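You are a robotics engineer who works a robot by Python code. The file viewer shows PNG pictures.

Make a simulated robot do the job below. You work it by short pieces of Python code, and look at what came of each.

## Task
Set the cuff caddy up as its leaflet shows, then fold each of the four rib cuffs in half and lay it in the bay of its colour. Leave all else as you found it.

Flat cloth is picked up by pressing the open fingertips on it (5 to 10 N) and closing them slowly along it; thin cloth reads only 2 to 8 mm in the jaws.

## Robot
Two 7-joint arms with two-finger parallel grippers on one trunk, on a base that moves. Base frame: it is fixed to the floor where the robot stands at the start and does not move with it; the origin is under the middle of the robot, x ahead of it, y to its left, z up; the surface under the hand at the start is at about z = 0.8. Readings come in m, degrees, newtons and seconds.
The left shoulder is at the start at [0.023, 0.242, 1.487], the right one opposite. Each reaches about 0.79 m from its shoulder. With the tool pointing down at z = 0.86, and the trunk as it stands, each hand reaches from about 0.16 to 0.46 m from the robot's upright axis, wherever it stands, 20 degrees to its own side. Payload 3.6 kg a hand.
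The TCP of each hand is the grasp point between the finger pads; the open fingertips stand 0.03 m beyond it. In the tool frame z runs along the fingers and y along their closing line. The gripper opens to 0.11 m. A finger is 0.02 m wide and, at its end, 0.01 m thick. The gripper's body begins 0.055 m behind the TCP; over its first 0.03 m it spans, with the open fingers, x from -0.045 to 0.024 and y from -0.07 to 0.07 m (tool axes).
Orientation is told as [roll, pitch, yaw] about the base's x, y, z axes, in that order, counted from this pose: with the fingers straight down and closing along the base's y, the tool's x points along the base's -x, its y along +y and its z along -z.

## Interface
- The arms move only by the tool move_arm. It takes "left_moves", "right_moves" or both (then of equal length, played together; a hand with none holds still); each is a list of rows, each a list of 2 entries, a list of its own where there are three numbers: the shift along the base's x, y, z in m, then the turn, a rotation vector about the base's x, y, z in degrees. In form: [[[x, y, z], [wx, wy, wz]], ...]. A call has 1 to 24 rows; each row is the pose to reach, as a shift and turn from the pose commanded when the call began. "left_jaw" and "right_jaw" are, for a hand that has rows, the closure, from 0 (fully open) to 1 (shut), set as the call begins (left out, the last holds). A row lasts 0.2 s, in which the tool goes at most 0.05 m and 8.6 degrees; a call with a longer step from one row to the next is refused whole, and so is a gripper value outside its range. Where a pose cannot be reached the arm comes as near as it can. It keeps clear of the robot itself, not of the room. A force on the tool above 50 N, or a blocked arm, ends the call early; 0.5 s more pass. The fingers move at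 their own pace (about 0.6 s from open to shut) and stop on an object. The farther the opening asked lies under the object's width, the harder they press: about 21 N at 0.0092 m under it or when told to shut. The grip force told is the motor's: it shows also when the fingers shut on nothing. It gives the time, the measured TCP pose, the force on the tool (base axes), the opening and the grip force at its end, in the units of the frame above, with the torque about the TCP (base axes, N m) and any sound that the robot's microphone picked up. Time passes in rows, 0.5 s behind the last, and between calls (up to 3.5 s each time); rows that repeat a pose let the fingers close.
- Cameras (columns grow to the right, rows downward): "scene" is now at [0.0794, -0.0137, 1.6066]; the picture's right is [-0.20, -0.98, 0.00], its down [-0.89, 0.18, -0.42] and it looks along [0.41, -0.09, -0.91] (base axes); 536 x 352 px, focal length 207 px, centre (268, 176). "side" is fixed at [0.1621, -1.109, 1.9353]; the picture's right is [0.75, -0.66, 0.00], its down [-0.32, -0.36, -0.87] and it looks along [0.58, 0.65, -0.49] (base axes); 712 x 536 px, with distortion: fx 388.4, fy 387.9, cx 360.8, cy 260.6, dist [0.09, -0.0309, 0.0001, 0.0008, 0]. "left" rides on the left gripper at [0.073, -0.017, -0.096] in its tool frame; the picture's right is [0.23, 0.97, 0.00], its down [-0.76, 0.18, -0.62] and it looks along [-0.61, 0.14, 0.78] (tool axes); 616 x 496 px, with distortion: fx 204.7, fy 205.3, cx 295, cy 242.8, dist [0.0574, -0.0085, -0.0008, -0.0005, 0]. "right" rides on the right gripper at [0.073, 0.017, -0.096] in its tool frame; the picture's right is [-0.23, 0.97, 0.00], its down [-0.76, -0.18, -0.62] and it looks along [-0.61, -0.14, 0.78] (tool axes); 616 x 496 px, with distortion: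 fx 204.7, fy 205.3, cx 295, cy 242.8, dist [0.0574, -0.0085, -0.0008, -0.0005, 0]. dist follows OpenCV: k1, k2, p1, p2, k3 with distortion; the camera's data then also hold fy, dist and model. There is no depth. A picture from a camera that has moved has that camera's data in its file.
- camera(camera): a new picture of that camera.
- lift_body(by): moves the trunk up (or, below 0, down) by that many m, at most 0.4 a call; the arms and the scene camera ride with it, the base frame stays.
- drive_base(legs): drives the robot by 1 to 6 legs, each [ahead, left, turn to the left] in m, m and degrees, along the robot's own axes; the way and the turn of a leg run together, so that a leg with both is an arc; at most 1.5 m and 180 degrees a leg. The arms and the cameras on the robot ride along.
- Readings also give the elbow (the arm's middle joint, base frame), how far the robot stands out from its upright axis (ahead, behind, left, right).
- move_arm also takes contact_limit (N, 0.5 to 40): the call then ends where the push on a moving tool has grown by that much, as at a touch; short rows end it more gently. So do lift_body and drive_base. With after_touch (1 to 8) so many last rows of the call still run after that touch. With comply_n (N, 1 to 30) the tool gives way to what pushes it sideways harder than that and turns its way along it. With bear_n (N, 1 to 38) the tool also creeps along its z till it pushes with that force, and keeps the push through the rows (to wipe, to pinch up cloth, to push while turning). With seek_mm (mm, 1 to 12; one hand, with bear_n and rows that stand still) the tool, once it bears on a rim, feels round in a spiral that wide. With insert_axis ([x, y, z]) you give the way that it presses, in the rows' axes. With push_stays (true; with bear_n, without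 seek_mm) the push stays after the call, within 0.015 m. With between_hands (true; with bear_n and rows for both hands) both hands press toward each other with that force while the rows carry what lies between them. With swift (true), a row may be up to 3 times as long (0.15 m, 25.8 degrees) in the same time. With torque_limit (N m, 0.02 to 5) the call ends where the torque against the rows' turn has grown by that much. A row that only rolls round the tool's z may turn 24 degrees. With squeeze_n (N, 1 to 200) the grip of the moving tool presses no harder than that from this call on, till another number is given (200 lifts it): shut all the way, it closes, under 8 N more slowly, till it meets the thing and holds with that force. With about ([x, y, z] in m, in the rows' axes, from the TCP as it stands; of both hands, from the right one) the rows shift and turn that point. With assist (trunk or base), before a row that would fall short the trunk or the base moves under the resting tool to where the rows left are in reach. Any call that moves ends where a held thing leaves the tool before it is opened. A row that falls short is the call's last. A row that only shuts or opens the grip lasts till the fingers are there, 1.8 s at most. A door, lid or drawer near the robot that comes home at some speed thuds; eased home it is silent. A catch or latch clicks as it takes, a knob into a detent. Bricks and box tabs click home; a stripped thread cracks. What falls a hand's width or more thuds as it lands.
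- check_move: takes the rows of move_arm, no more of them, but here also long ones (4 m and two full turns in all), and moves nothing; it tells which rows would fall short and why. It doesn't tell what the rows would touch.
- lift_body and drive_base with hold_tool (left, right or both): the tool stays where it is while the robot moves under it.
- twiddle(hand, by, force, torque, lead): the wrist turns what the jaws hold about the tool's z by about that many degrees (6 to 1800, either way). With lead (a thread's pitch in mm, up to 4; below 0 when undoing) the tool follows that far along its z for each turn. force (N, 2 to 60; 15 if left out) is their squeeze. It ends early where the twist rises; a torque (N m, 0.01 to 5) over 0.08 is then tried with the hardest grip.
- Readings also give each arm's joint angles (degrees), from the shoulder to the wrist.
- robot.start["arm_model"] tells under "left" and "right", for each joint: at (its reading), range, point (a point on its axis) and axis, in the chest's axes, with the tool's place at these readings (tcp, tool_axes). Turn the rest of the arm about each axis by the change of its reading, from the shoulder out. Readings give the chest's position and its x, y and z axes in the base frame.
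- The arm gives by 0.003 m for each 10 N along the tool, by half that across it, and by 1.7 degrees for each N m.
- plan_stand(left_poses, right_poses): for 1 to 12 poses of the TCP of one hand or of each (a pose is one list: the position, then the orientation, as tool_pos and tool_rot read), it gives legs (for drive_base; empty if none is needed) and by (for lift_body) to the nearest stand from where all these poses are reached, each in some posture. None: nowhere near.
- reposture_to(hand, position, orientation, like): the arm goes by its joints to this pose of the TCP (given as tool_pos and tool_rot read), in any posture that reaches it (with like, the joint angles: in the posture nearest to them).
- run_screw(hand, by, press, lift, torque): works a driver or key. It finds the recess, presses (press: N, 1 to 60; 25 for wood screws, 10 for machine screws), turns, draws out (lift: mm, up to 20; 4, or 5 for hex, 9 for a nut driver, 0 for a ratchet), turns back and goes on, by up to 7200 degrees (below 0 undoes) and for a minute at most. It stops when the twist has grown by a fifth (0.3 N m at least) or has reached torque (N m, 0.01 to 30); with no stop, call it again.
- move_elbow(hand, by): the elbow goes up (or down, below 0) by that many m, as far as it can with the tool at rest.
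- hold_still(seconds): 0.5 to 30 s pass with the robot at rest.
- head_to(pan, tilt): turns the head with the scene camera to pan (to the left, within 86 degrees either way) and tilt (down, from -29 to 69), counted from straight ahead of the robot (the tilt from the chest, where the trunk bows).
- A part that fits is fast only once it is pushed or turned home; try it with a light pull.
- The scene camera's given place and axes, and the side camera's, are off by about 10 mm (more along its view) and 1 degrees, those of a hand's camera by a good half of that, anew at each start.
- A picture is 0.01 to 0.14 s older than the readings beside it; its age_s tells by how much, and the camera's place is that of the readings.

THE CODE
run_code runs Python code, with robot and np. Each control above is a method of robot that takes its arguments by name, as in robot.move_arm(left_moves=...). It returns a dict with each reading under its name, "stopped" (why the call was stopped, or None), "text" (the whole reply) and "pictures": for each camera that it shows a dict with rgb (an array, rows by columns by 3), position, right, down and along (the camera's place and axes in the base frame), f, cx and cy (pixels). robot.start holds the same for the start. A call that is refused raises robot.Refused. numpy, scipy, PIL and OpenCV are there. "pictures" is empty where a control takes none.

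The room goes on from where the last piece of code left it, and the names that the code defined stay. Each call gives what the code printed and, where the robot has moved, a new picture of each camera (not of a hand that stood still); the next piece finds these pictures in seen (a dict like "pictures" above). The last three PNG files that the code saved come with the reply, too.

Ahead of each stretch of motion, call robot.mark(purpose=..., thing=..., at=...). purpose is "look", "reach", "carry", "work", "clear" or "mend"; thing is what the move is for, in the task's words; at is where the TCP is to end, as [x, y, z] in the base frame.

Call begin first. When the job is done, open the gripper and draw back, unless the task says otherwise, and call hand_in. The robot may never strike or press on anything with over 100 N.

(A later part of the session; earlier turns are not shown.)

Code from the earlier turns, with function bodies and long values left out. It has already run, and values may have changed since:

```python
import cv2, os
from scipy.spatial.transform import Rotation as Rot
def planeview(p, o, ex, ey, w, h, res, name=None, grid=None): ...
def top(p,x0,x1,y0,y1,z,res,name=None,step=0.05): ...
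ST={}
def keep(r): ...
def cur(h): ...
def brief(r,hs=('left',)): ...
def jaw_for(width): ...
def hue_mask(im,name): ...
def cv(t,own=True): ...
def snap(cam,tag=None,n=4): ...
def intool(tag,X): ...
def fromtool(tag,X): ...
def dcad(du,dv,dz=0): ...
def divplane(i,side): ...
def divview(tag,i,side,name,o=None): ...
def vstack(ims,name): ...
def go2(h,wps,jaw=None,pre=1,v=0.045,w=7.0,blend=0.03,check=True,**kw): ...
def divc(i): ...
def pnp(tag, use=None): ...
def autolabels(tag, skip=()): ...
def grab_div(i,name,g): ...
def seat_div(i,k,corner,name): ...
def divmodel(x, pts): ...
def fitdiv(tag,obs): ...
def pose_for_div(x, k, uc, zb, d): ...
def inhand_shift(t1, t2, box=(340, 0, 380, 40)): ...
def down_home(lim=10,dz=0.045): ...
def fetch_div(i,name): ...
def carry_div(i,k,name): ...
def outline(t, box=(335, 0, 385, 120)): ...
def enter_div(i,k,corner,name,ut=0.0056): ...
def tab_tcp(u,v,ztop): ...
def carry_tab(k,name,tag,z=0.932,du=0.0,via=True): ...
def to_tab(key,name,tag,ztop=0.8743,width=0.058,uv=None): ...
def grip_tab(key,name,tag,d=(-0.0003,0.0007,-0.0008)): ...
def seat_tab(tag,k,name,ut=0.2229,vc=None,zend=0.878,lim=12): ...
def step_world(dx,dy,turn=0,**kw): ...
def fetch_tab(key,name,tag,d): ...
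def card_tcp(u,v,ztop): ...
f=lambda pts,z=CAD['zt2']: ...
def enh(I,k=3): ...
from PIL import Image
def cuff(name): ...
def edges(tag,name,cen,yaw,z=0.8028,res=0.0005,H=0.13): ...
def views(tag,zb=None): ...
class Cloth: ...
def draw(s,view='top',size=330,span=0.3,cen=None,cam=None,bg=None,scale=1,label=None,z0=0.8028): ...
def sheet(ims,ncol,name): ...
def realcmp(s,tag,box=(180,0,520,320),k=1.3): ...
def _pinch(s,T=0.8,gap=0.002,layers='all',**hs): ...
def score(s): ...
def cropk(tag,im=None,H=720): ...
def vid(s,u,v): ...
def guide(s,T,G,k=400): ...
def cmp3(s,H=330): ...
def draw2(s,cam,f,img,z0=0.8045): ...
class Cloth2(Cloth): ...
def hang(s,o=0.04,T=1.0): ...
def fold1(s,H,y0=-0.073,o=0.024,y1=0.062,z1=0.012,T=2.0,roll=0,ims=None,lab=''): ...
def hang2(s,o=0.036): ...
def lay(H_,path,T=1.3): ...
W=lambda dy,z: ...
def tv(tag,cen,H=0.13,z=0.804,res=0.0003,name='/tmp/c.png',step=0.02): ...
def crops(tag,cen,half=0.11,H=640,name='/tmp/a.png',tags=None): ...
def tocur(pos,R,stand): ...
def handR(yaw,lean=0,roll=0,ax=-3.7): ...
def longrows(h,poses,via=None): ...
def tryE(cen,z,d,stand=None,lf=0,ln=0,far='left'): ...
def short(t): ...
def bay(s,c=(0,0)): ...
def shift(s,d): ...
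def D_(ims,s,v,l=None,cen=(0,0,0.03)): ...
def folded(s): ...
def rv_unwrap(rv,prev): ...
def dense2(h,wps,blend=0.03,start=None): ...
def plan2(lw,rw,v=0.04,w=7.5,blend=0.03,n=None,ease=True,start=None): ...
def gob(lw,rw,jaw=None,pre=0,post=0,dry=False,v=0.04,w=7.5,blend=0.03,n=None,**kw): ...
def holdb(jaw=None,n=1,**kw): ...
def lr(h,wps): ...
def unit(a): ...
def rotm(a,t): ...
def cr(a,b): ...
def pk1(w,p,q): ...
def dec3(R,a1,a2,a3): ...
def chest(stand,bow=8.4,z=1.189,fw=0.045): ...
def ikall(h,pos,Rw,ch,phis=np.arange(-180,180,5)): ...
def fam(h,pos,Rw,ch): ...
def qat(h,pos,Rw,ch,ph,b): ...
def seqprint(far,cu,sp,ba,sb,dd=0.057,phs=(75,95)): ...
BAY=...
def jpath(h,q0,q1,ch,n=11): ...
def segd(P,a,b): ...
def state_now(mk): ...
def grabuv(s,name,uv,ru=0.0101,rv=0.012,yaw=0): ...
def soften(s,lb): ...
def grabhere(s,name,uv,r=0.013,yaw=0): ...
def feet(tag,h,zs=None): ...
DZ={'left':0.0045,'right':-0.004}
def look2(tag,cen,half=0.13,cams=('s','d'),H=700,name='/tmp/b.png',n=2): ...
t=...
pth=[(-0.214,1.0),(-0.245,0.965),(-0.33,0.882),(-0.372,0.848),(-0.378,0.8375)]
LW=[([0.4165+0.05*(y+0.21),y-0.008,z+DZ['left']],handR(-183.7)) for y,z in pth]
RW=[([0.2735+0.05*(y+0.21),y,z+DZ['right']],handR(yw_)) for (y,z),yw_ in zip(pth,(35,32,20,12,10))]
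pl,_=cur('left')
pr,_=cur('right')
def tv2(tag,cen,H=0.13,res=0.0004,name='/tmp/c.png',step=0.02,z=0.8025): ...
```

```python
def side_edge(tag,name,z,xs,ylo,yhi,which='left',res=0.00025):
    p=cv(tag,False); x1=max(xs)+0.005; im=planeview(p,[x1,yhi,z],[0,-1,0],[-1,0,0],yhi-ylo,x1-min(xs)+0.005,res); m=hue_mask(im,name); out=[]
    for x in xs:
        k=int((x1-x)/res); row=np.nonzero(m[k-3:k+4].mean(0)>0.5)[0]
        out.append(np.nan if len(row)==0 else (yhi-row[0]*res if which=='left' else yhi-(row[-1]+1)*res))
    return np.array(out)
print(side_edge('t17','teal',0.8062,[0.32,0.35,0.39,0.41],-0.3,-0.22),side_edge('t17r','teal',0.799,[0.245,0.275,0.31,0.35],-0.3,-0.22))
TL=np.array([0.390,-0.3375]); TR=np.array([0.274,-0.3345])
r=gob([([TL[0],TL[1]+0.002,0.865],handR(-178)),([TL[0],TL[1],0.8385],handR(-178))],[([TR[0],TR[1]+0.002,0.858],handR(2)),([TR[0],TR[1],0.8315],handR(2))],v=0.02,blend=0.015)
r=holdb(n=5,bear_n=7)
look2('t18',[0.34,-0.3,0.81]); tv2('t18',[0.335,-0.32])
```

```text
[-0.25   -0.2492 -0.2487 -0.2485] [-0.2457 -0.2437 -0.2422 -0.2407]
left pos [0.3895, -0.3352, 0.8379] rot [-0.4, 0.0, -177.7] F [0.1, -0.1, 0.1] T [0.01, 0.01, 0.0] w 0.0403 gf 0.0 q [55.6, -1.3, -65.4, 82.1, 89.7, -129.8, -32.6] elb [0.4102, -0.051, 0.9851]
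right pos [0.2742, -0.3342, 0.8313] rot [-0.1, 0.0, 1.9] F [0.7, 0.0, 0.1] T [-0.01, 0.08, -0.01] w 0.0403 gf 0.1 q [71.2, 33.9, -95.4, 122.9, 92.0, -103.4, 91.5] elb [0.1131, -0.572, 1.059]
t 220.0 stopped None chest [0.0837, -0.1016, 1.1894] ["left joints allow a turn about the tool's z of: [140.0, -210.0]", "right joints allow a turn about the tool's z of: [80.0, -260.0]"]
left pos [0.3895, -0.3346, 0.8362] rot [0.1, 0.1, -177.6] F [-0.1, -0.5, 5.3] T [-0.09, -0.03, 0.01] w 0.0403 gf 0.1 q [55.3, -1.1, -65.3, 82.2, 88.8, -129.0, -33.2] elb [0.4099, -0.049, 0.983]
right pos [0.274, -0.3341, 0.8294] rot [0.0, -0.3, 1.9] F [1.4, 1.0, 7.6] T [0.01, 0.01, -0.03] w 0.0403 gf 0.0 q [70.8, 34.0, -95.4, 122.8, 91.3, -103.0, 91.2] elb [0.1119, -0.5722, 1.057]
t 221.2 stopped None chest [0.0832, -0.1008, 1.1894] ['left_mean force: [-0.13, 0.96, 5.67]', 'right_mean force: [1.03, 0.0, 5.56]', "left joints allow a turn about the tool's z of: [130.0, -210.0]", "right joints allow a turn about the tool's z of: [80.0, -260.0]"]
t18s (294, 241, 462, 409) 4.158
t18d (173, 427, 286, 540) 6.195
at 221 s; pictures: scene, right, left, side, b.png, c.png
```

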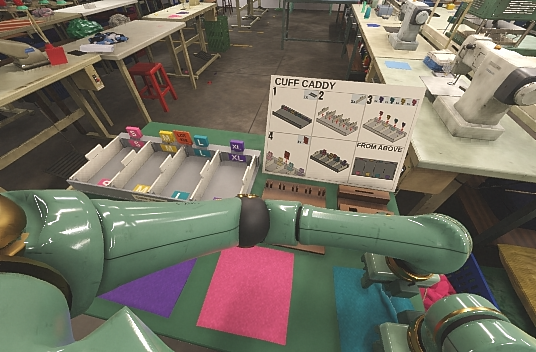

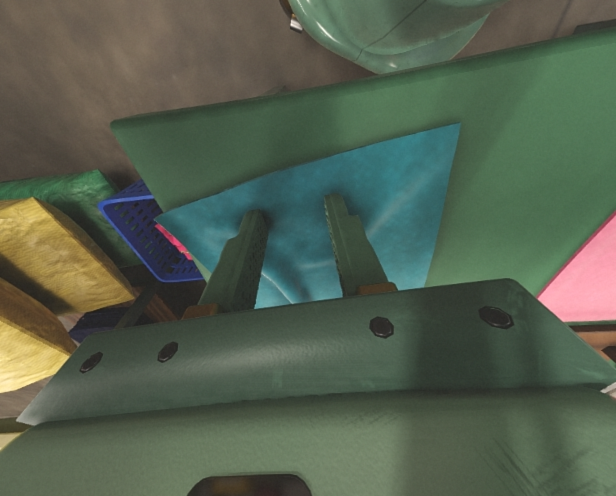

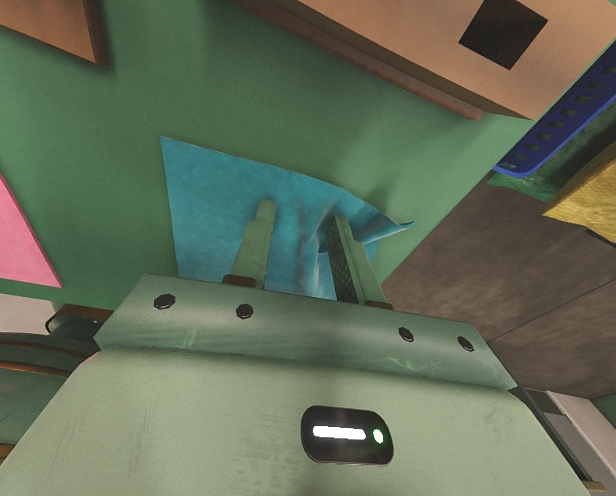

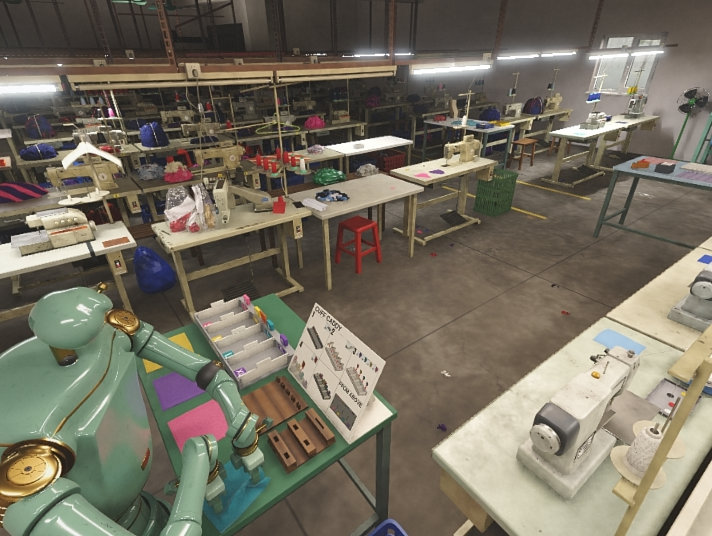

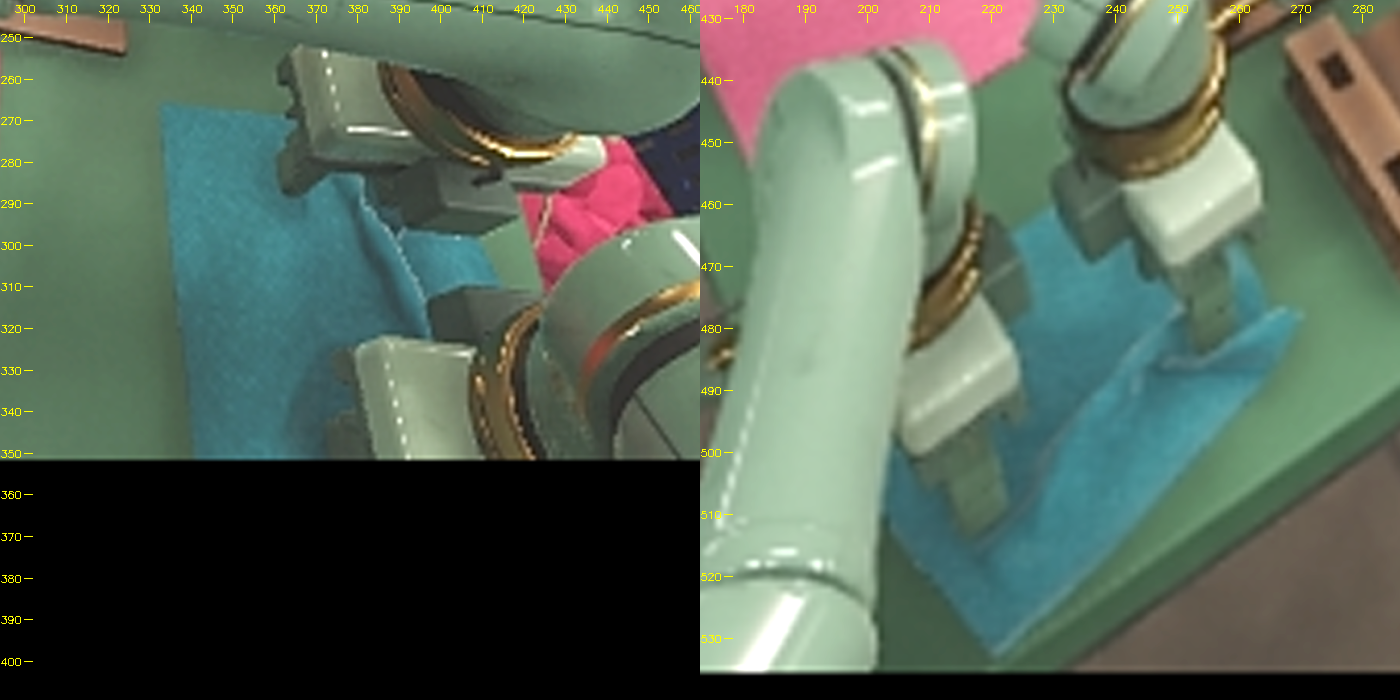

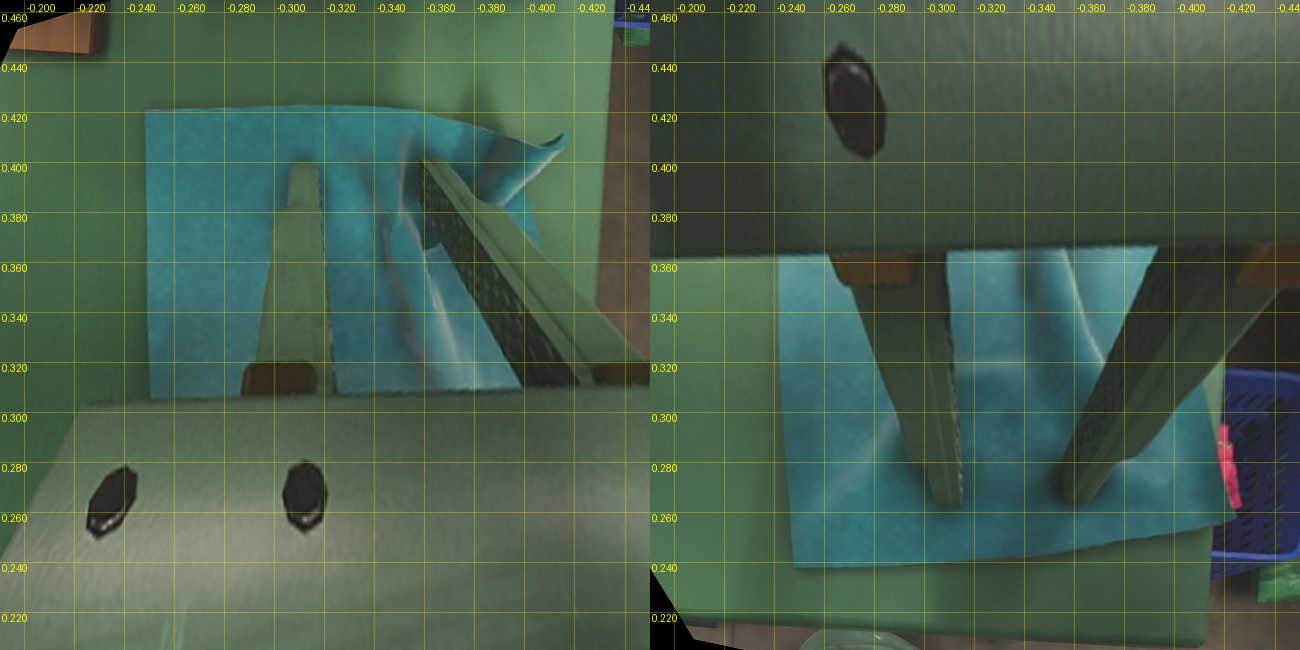

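```python
robot.mark(purpose='work',thing='teal rib cuff (pinch up its fold line and fold it in half)',at=[0.35,-0.32,0.96])
r=holdb(jaw=1.0,n=3,bear_n=7,squeeze_n=14)
look2('t19',[0.34,-0.3,0.81]); tv2('t19',[0.335,-0.33])
```

```text
left pos [0.389, -0.3353, 0.836] rot [0.2, 0.2, -177.8] F [0.1, -1.1, 7.2] T [0.06, 0.0, 0.01] w 0.0031 gf 13.6 q [55.3, -1.1, -65.4, 82.3, 88.5, -128.7, -33.5] elb [0.4091, -0.049, 0.983]
right pos [0.2738, -0.3337, 0.8294] rot [0.0, -0.3, 2.0] F [1.3, 0.4, 6.6] T [0.02, 0.02, -0.01] w 0.0028 gf 13.1 q [70.8, 34.0, -95.5, 122.9, 91.3, -103.0, 91.2] elb [0.1119, -0.5722, 1.057]
t 223.6 stopped None chest [0.0831, -0.1009, 1.1894] ['left_mean force: [0.15, -1.11, 6.93]', 'right_mean force: [0.44, 0.06, 7.52]', "left joints allow a turn about the tool's z of: [130.0, -210.0]", "right joints allow a turn about the tool's z of: [80.0, -260.0]"]
t19s (294, 241, 462, 409) 4.16
t19d (173, 427, 286, 540) 6.195
at 224 s; pictures: scene, right, left, side, b.png, c.png
```

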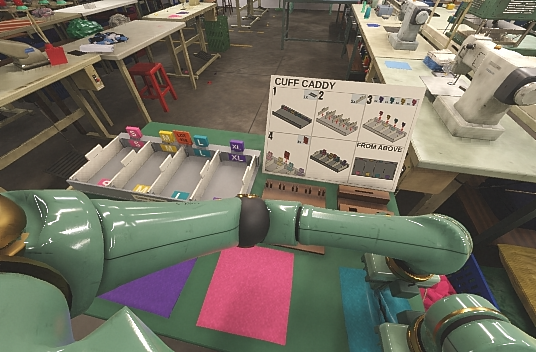

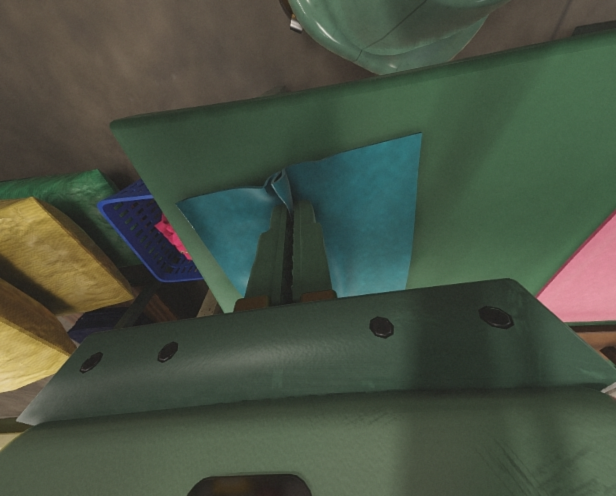

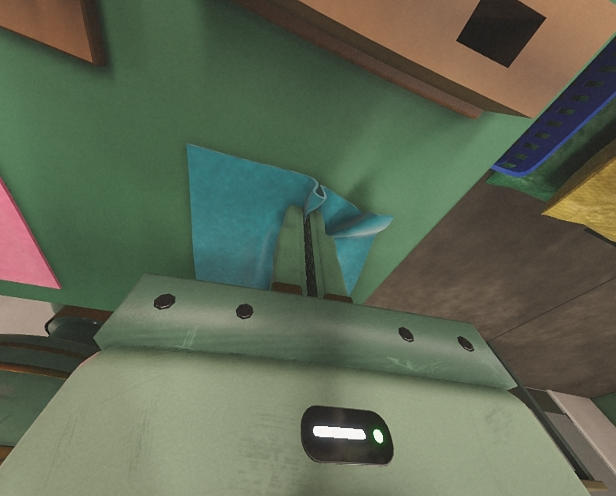

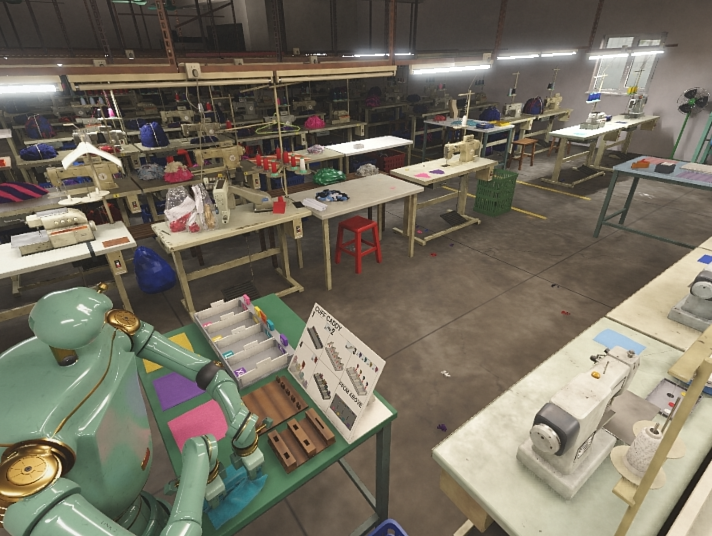

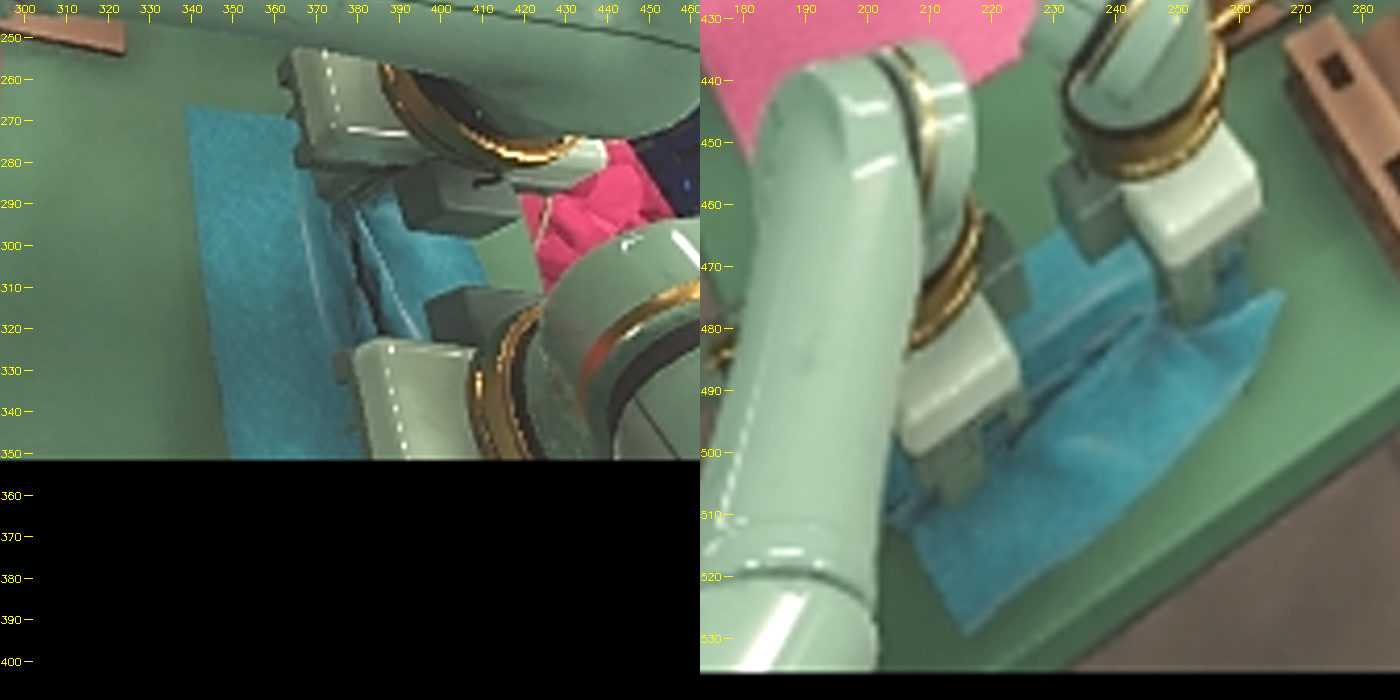

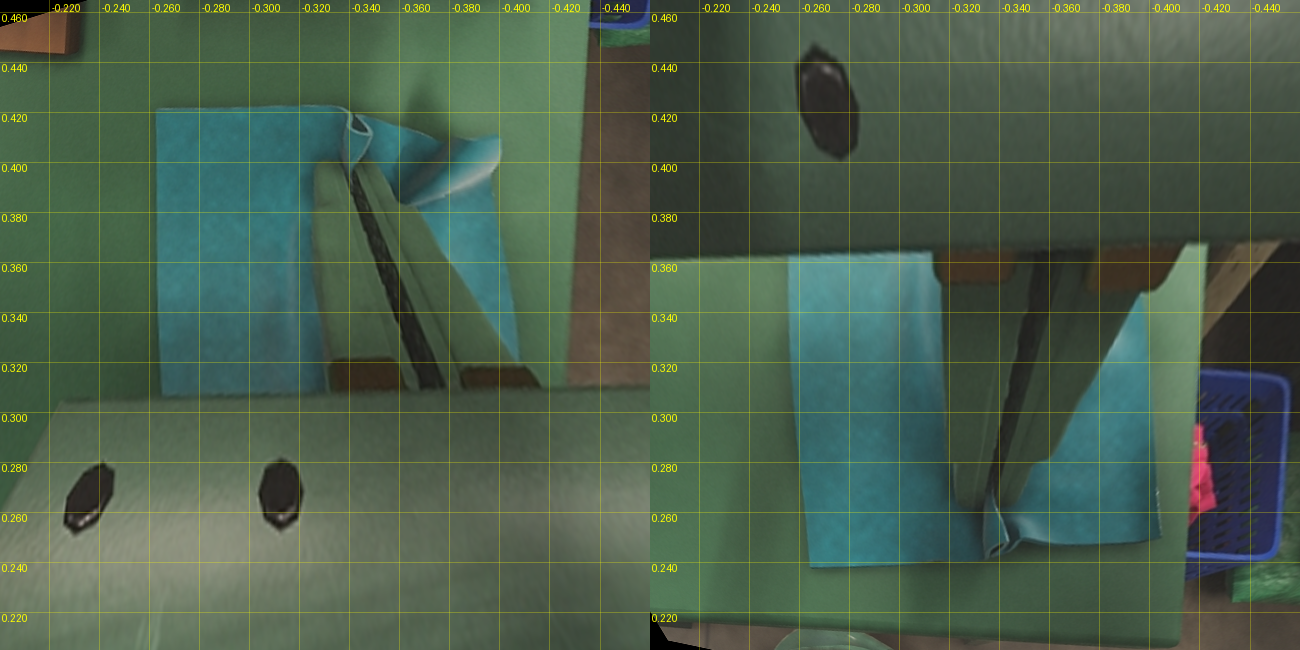

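```python
pl,_=cur('left'); pr,_=cur('right'); print(pl,pr,np.linalg.norm((pl-pr)[:2]))
def pair(cen,z,yaw,lean=0,half=0.058,far='left',off=None):
    """waypoints of both hands for a fold line through cen; z is the true height of the fingertips"""
    e=np.array([np.cos(np.radians(yaw)),np.sin(np.radians(yaw)),0]); out={}
    for h in ('left','right'):
        sg=1 if h==far else -1; Rw=handR(yaw-(180 if sg>0 else 0),lean,0,yaw)
        out[h]=(np.array([cen[0],cen[1],z+DZ[h]])+sg*half*e+Rw.apply([0,0,0.03])+(OFF[h] if off is None else off[h]),Rw)
    return out
def pairs(L_): return [p['left'] for p in L_],[p['right'] for p in L_]
OFF={'left':np.array([0,-0.004,0]),'right':np.array([0,0.003,0])}
mid=((pl-OFF['left'])+(pr-OFF['right']))/2; dv=(pl-OFF['left'])-(pr-OFF['right']); print(mid,dv,np.degrees(np.arctan2(dv[1],dv[0])))
hf=np.linalg.norm(dv[:2])/2
LW,RW=pairs([pair(mid,0.85,2,0,hf),pair(mid+[0.012,0.02,0],0.938,-8,0,hf+0.0005)])
r=gob(LW,RW,v=0.022)
robot.camera(camera='side'); look2('t20',[0.345,-0.31,0.90],half=0.1)
```

```text
[ 0.3907 -0.3379  0.8362] [ 0.2735 -0.3341  0.8295] 0.11727554261175599
[ 0.3321 -0.3355  0.8329] [0.1172 0.0031 0.0067] 1.5246836202524292
left pos [0.4014, -0.3242, 0.9694] rot [-0.5, 0.2, 172.0] F [-0.8, -0.3, -0.2] T [0.04, -0.05, 0.02] w 0.0028 gf 12.7 q [76.6, 3.7, -69.5, 91.8, 121.4, -139.8, -23.5] elb [0.4731, -0.057, 1.0801]
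right pos [0.2859, -0.3047, 0.9622] rot [0.1, 0.1, -8.0] F [0.3, 0.0, 0.3] T [0.0, -0.02, 0.01] w 0.0028 gf 13.3 q [93.0, 27.9, -92.0, 129.5, 118.4, -108.7, 114.4] elb [0.1669, -0.5693, 1.158]
t 225.9 stopped None chest [0.0839, -0.1014, 1.1889] ["left joints allow a turn about the tool's z of: [160.0, -250.0]", "right joints allow a turn about the tool's z of: [70.0, -310.0]"]
t20s (326, 235, 472, 381) 4.812
t20d (183, 416, 273, 507) 7.753
at 227 s; pictures: scene, right, left, side, b.png
```

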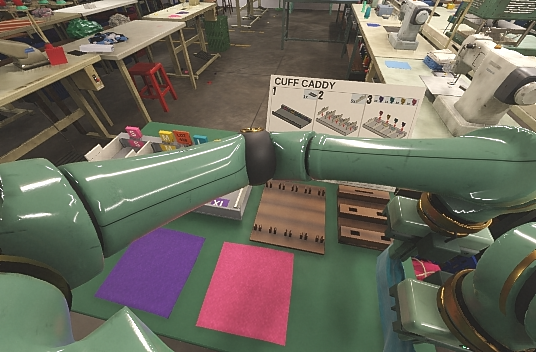

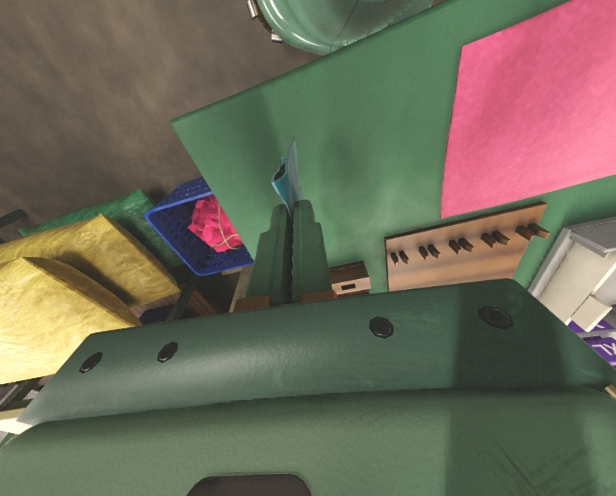

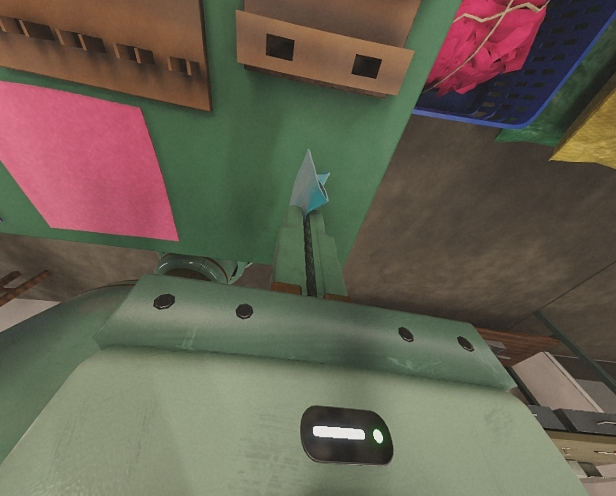

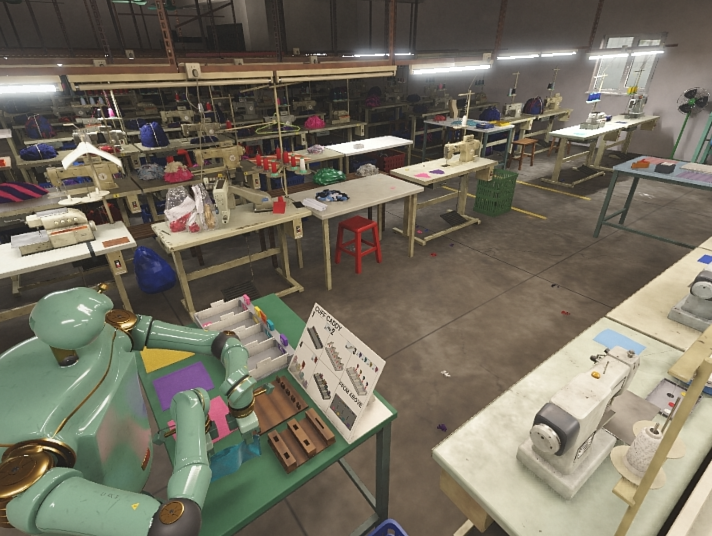

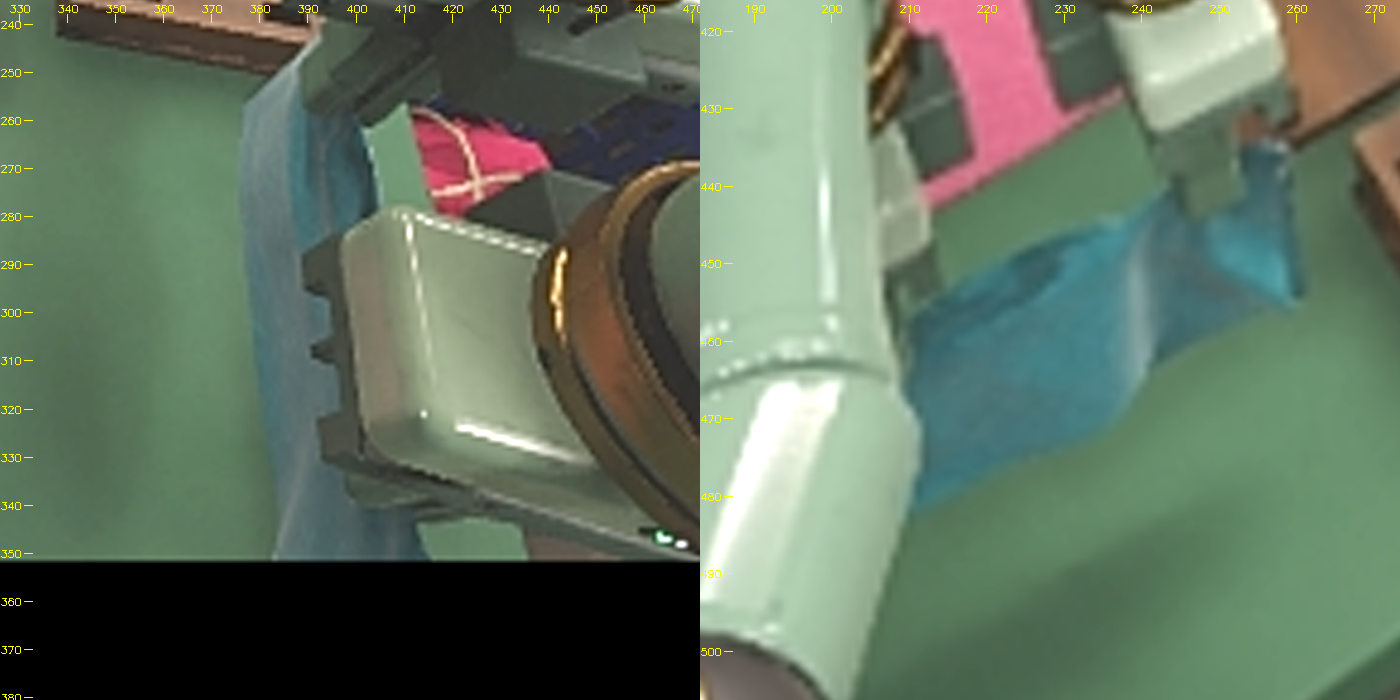

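```python
AX=-3.73; EX=np.array([np.cos(np.radians(AX)),np.sin(np.radians(AX))]); EY=np.array([-EX[1],EX[0]]); FLOOR=0.813
def baypath(k,sg,lean,hf,far='left',du=0.0):
    b=BAY[k]+du*EX; P=lambda u,v,z,le=lean:pair(b+u*EX+sg*v*EY,z,AX,le,hf,far)
    return [P(-0.17,-0.015,0.945,lean*0.4),P(-0.03,-0.022,0.945),P(0,-0.034,0.915),P(0,-0.047,FLOOR+0.079),P(0,0.008,FLOOR+0.022),P(0,0.018,FLOOR+0.009)]
def trypath(L_,stand):
    a={}
    for h in ('left','right'): a[h+'_moves']=lr(h,[tocur(p[h][0],p[h][1],stand) for p in L_])
    return short(robot.check_move(**a)['text'])
def margins(L_,stand,ph=80):
    out=[]
    for h in ('left','right'):
        ds=[];q2=[]
        for p in L_:
            d,o=ikall(h,p[h][0],p[h][1],chest(stand),[ph]); o=[x for x in o if x[1]==-1]; ds.append(d); q2.append(o[0][2][1] if o else -99)
        out.append('%s dmax %.3f dmin %.3f q2min %.0f'%(h[0],max(ds),min(ds),min(q2)))
    return '; '.join(out)
for st in ([0.062,0.26,-18],[0.062,0.28,-18],[0.062,0.28,-22],[0.06,0.25,-22],[0.06,0.23,-20]):
    for le in (6,12):
        L_=baypath(1,1,le,hf); print(st,le,margins(L_,st),trypath(L_,st))
```

```text
[0.062, 0.26, -18] 6 l dmax 0.575 dmin 0.425 q2min 5; r dmax 0.564 dmin 0.392 q2min -14 OK
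[0.062, 0.26, -18] 12 l dmax 0.557 dmin 0.418 q2min 8; r dmax 0.546 dmin 0.385 q2min -10 OK
[0.062, 0.28, -18] 6 l dmax 0.587 dmin 0.439 q2min -1; r dmax 0.557 dmin 0.383 q2min -10 OK
[0.062, 0.28, -18] 12 l dmax 0.569 dmin 0.432 q2min 4; r dmax 0.538 dmin 0.375 q2min -7 OK
[0.062, 0.28, -22] 6 l dmax 0.570 dmin 0.421 q2min 8; r dmax 0.572 dmin 0.398 q2min -17 OK
[0.062, 0.28, -22] 12 l dmax 0.551 dmin 0.415 q2min 12; r dmax 0.553 dmin 0.390 q2min -13 OK
[0.06, 0.25, -22] 6 l dmax 0.554 dmin 0.402 q2min 15; r dmax 0.585 dmin 0.413 q2min -99 r r6 joint 2 0.005/0.0
[0.06, 0.25, -22] 12 l dmax 0.535 dmin 0.395 q2min 18; r dmax 0.566 dmin 0.406 q2min -19 OK
[0.06, 0.23, -20] 6 l dmax 0.552 dmin 0.398 q2min 15; r dmax 0.585 dmin 0.416 q2min -99 r r6 joint 2 0.007/0.0
[0.06, 0.23, -20] 12 l dmax 0.532 dmin 0.391 q2min 18; r dmax 0.567 dmin 0.409 q2min -19 OK
at 227 s; pictures: scene, side
```

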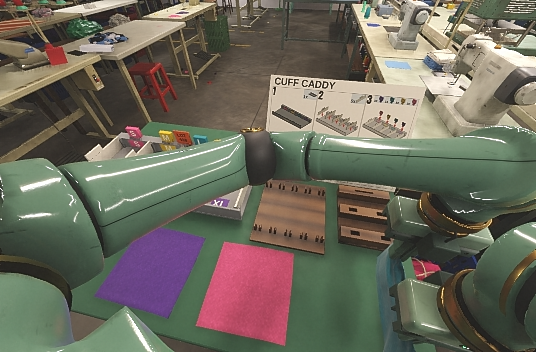

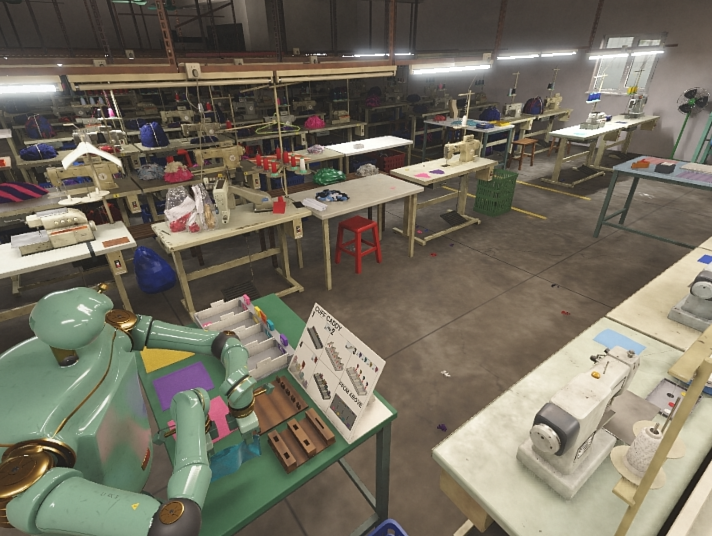

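```python
def legs_to(st,first=0.35):
    """a short arc that does the turn, then a straight leg"""
    b=np.array(ST['robot x, y, heading']); d=np.array(st[:2])-b[:2]; tn=st[2]-b[2]
    loc=lambda v,h:Rot.from_euler('z',-h,degrees=True).apply([v[0],v[1],0])[:2]
    if abs(tn)<0.5: return [[float(a) for a in loc(d,b[2])]+[0.0]]
    k=np.radians(tn/2)/np.sin(np.radians(tn/2)); L1=[float(a) for a in loc(d*first,b[2]+tn/2)*k]+[float(tn)]
    return [L1]+([[float(a) for a in loc(d*(1-first),st[2])]+[0.0]] if first<1 else [])
lg=legs_to([0.058,0.275,-20]); print(np.round(lg,4))
robot.mark(purpose='carry',thing='teal rib cuff (to the teal L bay)',at=[0.631,0.21,0.853])
r=keep(robot.drive_base(legs=lg)); brief(r,('left','right')); print(r['robot x, y, heading'],r['stands out'])
look2('t21',[0.45,0.1,0.90],half=0.2)
```

```text
[[-0.0483  0.1141 10.1   ]
 [-0.0706  0.2187  0.    ]]
left pos [0.4541, 0.096, 0.9693] rot [-0.4, 0.2, -177.9] F [-0.3, -0.6, -0.1] T [0.09, 0.0, -0.01] w 0.0028 gf 12.1 q [76.5, 3.6, -69.5, 91.8, 121.3, -139.8, -23.5] elb [0.4781, 0.372, 1.08]
right pos [0.3371, 0.0958, 0.9616] rot [0.1, 0.1, 2.1] F [0.7, -0.2, 0.4] T [0.03, 0.06, -0.02] w 0.0028 gf 13.3 q [92.9, 27.8, -92.1, 129.5, 118.3, -108.6, 114.5] elb [0.267, -0.186, 1.1579]
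t 229.9 stopped None chest [0.1024, 0.2597, 1.1891] []
[0.0534, 0.2746, -20.1] [0.53, 0.32, 0.31, 0.42]
t21s (258, 174, 559, 475) 2.328
t21d (136, 301, 276, 441) 4.995
at 231 s; pictures: scene, right, left, side, b.png
```

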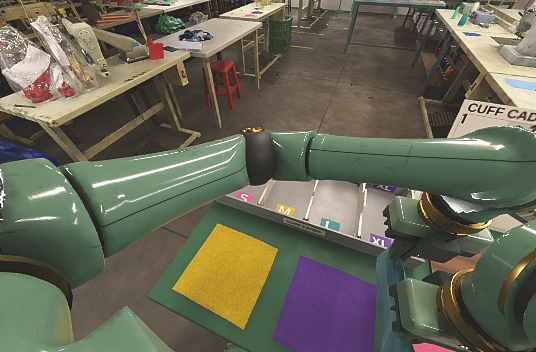

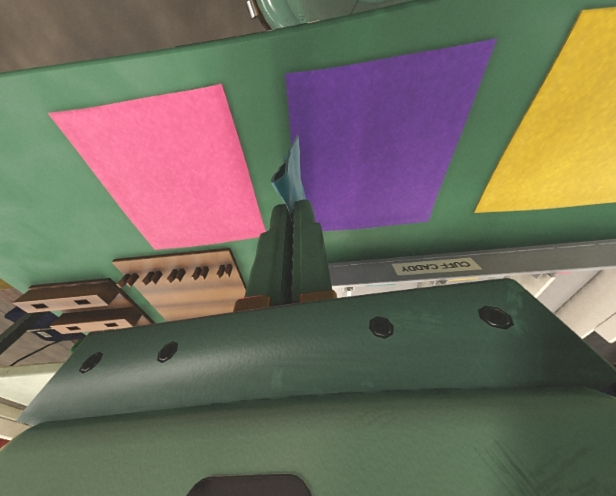

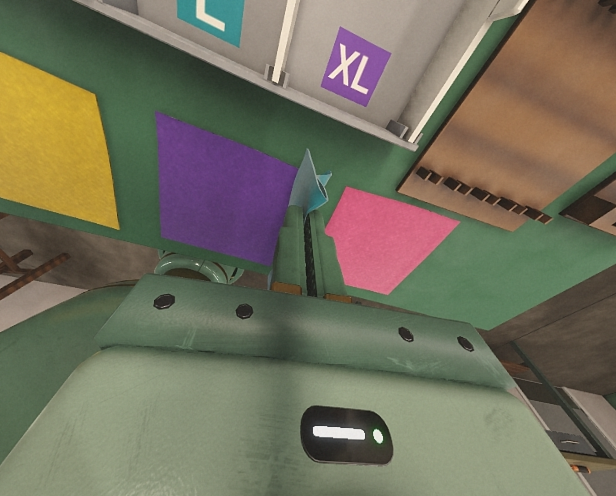

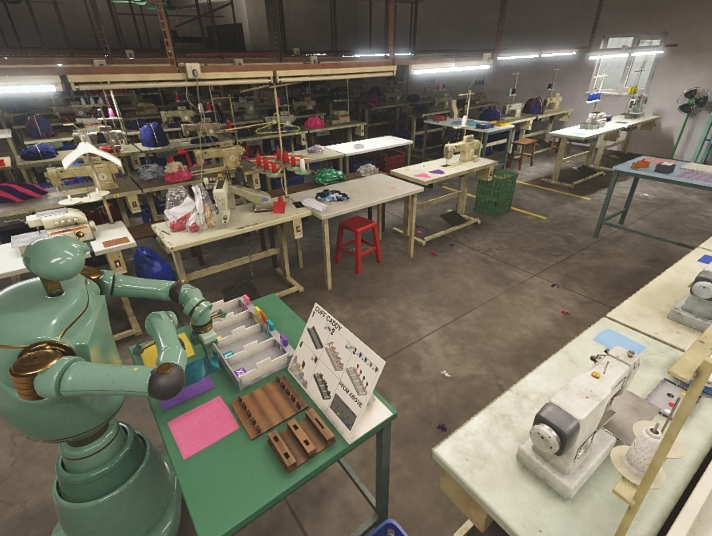

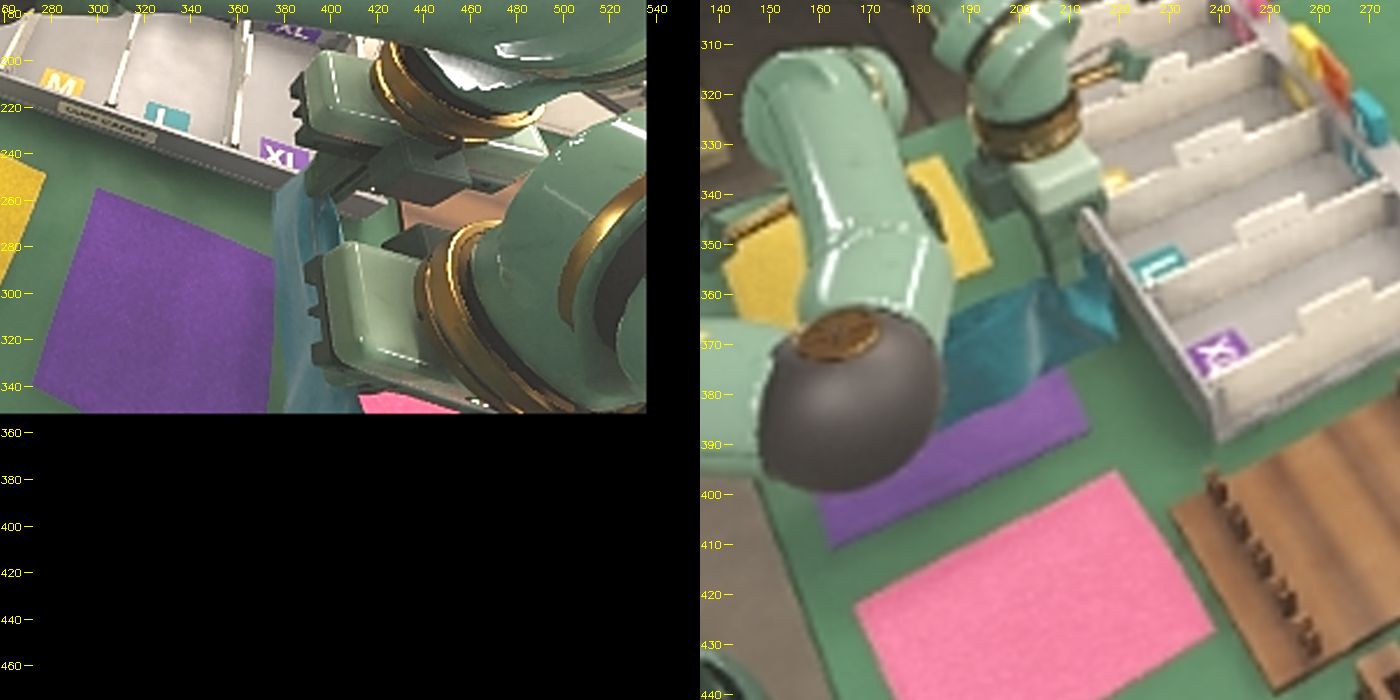

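```python
LE=9; b=BAY[1]
PB=lambda u,v,z,le=None:pair(b+u*EX+v*EY,z,AX,LE if le is None else le,hf,'left')
st=ST['robot x, y, heading']; L_=baypath(1,1,LE,hf); print(margins(L_,st),trypath(L_,st))
LW,RW=pairs([PB(-0.2,-0.03,0.945,2),PB(-0.06,-0.018,0.945),PB(0,-0.02,0.93),PB(0,-0.028,0.908)])
r=gob(LW,RW,v=0.028,blend=0.04)
robot.camera(camera='side'); look2('t22',[0.63,0.19,0.85],half=0.14)
def bayview(tag,k,z,res=0.0004,H=0.13):
    ims=[]
    for tg,h in ((tag,'left'),(tag+'r','right')):
        o=np.r_[BAY[k]+H*EX+0.1*EY,z+DZ[h]]; im=planeview(cv(tg,False),o,np.r_[-EY,0],np.r_[-EX,0],0.2,2*H,res).copy()
        for v in (-0.06345,0,0.06345): cv2.line(im,(int((0.1-v)/res),0),(int((0.1-v)/res),im.shape[0]),(255,0,0) if v else (255,255,0),1)
        for u in (-0.1053,0,0.1049): cv2.line(im,(0,int((H-u)/res)),(im.shape[1],int((H-u)/res)),(255,0,0) if u else (255,255,0),1)
        ims.append(im)
    return np.hstack(ims)
Image.fromarray(np.hstack([bayview('t22',1,0.859),bayview('t22',1,0.813)])).save('/tmp/c.png')
```

```text
l dmax 0.572 dmin 0.429 q2min 6; r dmax 0.565 dmin 0.397 q2min -14 OK
left pos [0.681, 0.1603, 0.9424] rot [-0.1, 9.3, 176.5] F [-0.2, -0.2, 0.0] T [0.03, -0.01, 0.0] w 0.0028 gf 12.6 q [73.9, 6.6, -50.3, 59.5, 84.7, -124.0, -83.4] elb [0.4831, 0.3921, 1.0738]
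right pos [0.5662, 0.1727, 0.9336] rot [0.0, -9.1, -3.7] F [0.2, 0.0, 0.5] T [0.0, 0.02, 0.0] w 0.0028 gf 13.1 q [86.7, -2.9, -85.9, 70.5, 102.1, -103.2, 89.0] elb [0.339, -0.0369, 1.1258]
t 235.1 stopped None chest [0.103, 0.2591, 1.1888] ["left joints allow a turn about the tool's z of: [80.0, -250.0]", "right joints allow a turn about the tool's z of: [70.0, -170.0]"]
t22s (285, 156, 385, 256) 6.97
t22d (201, 300, 286, 386) 8.214
at 235 s; pictures: scene, right, left, side, b.png, c.png
```

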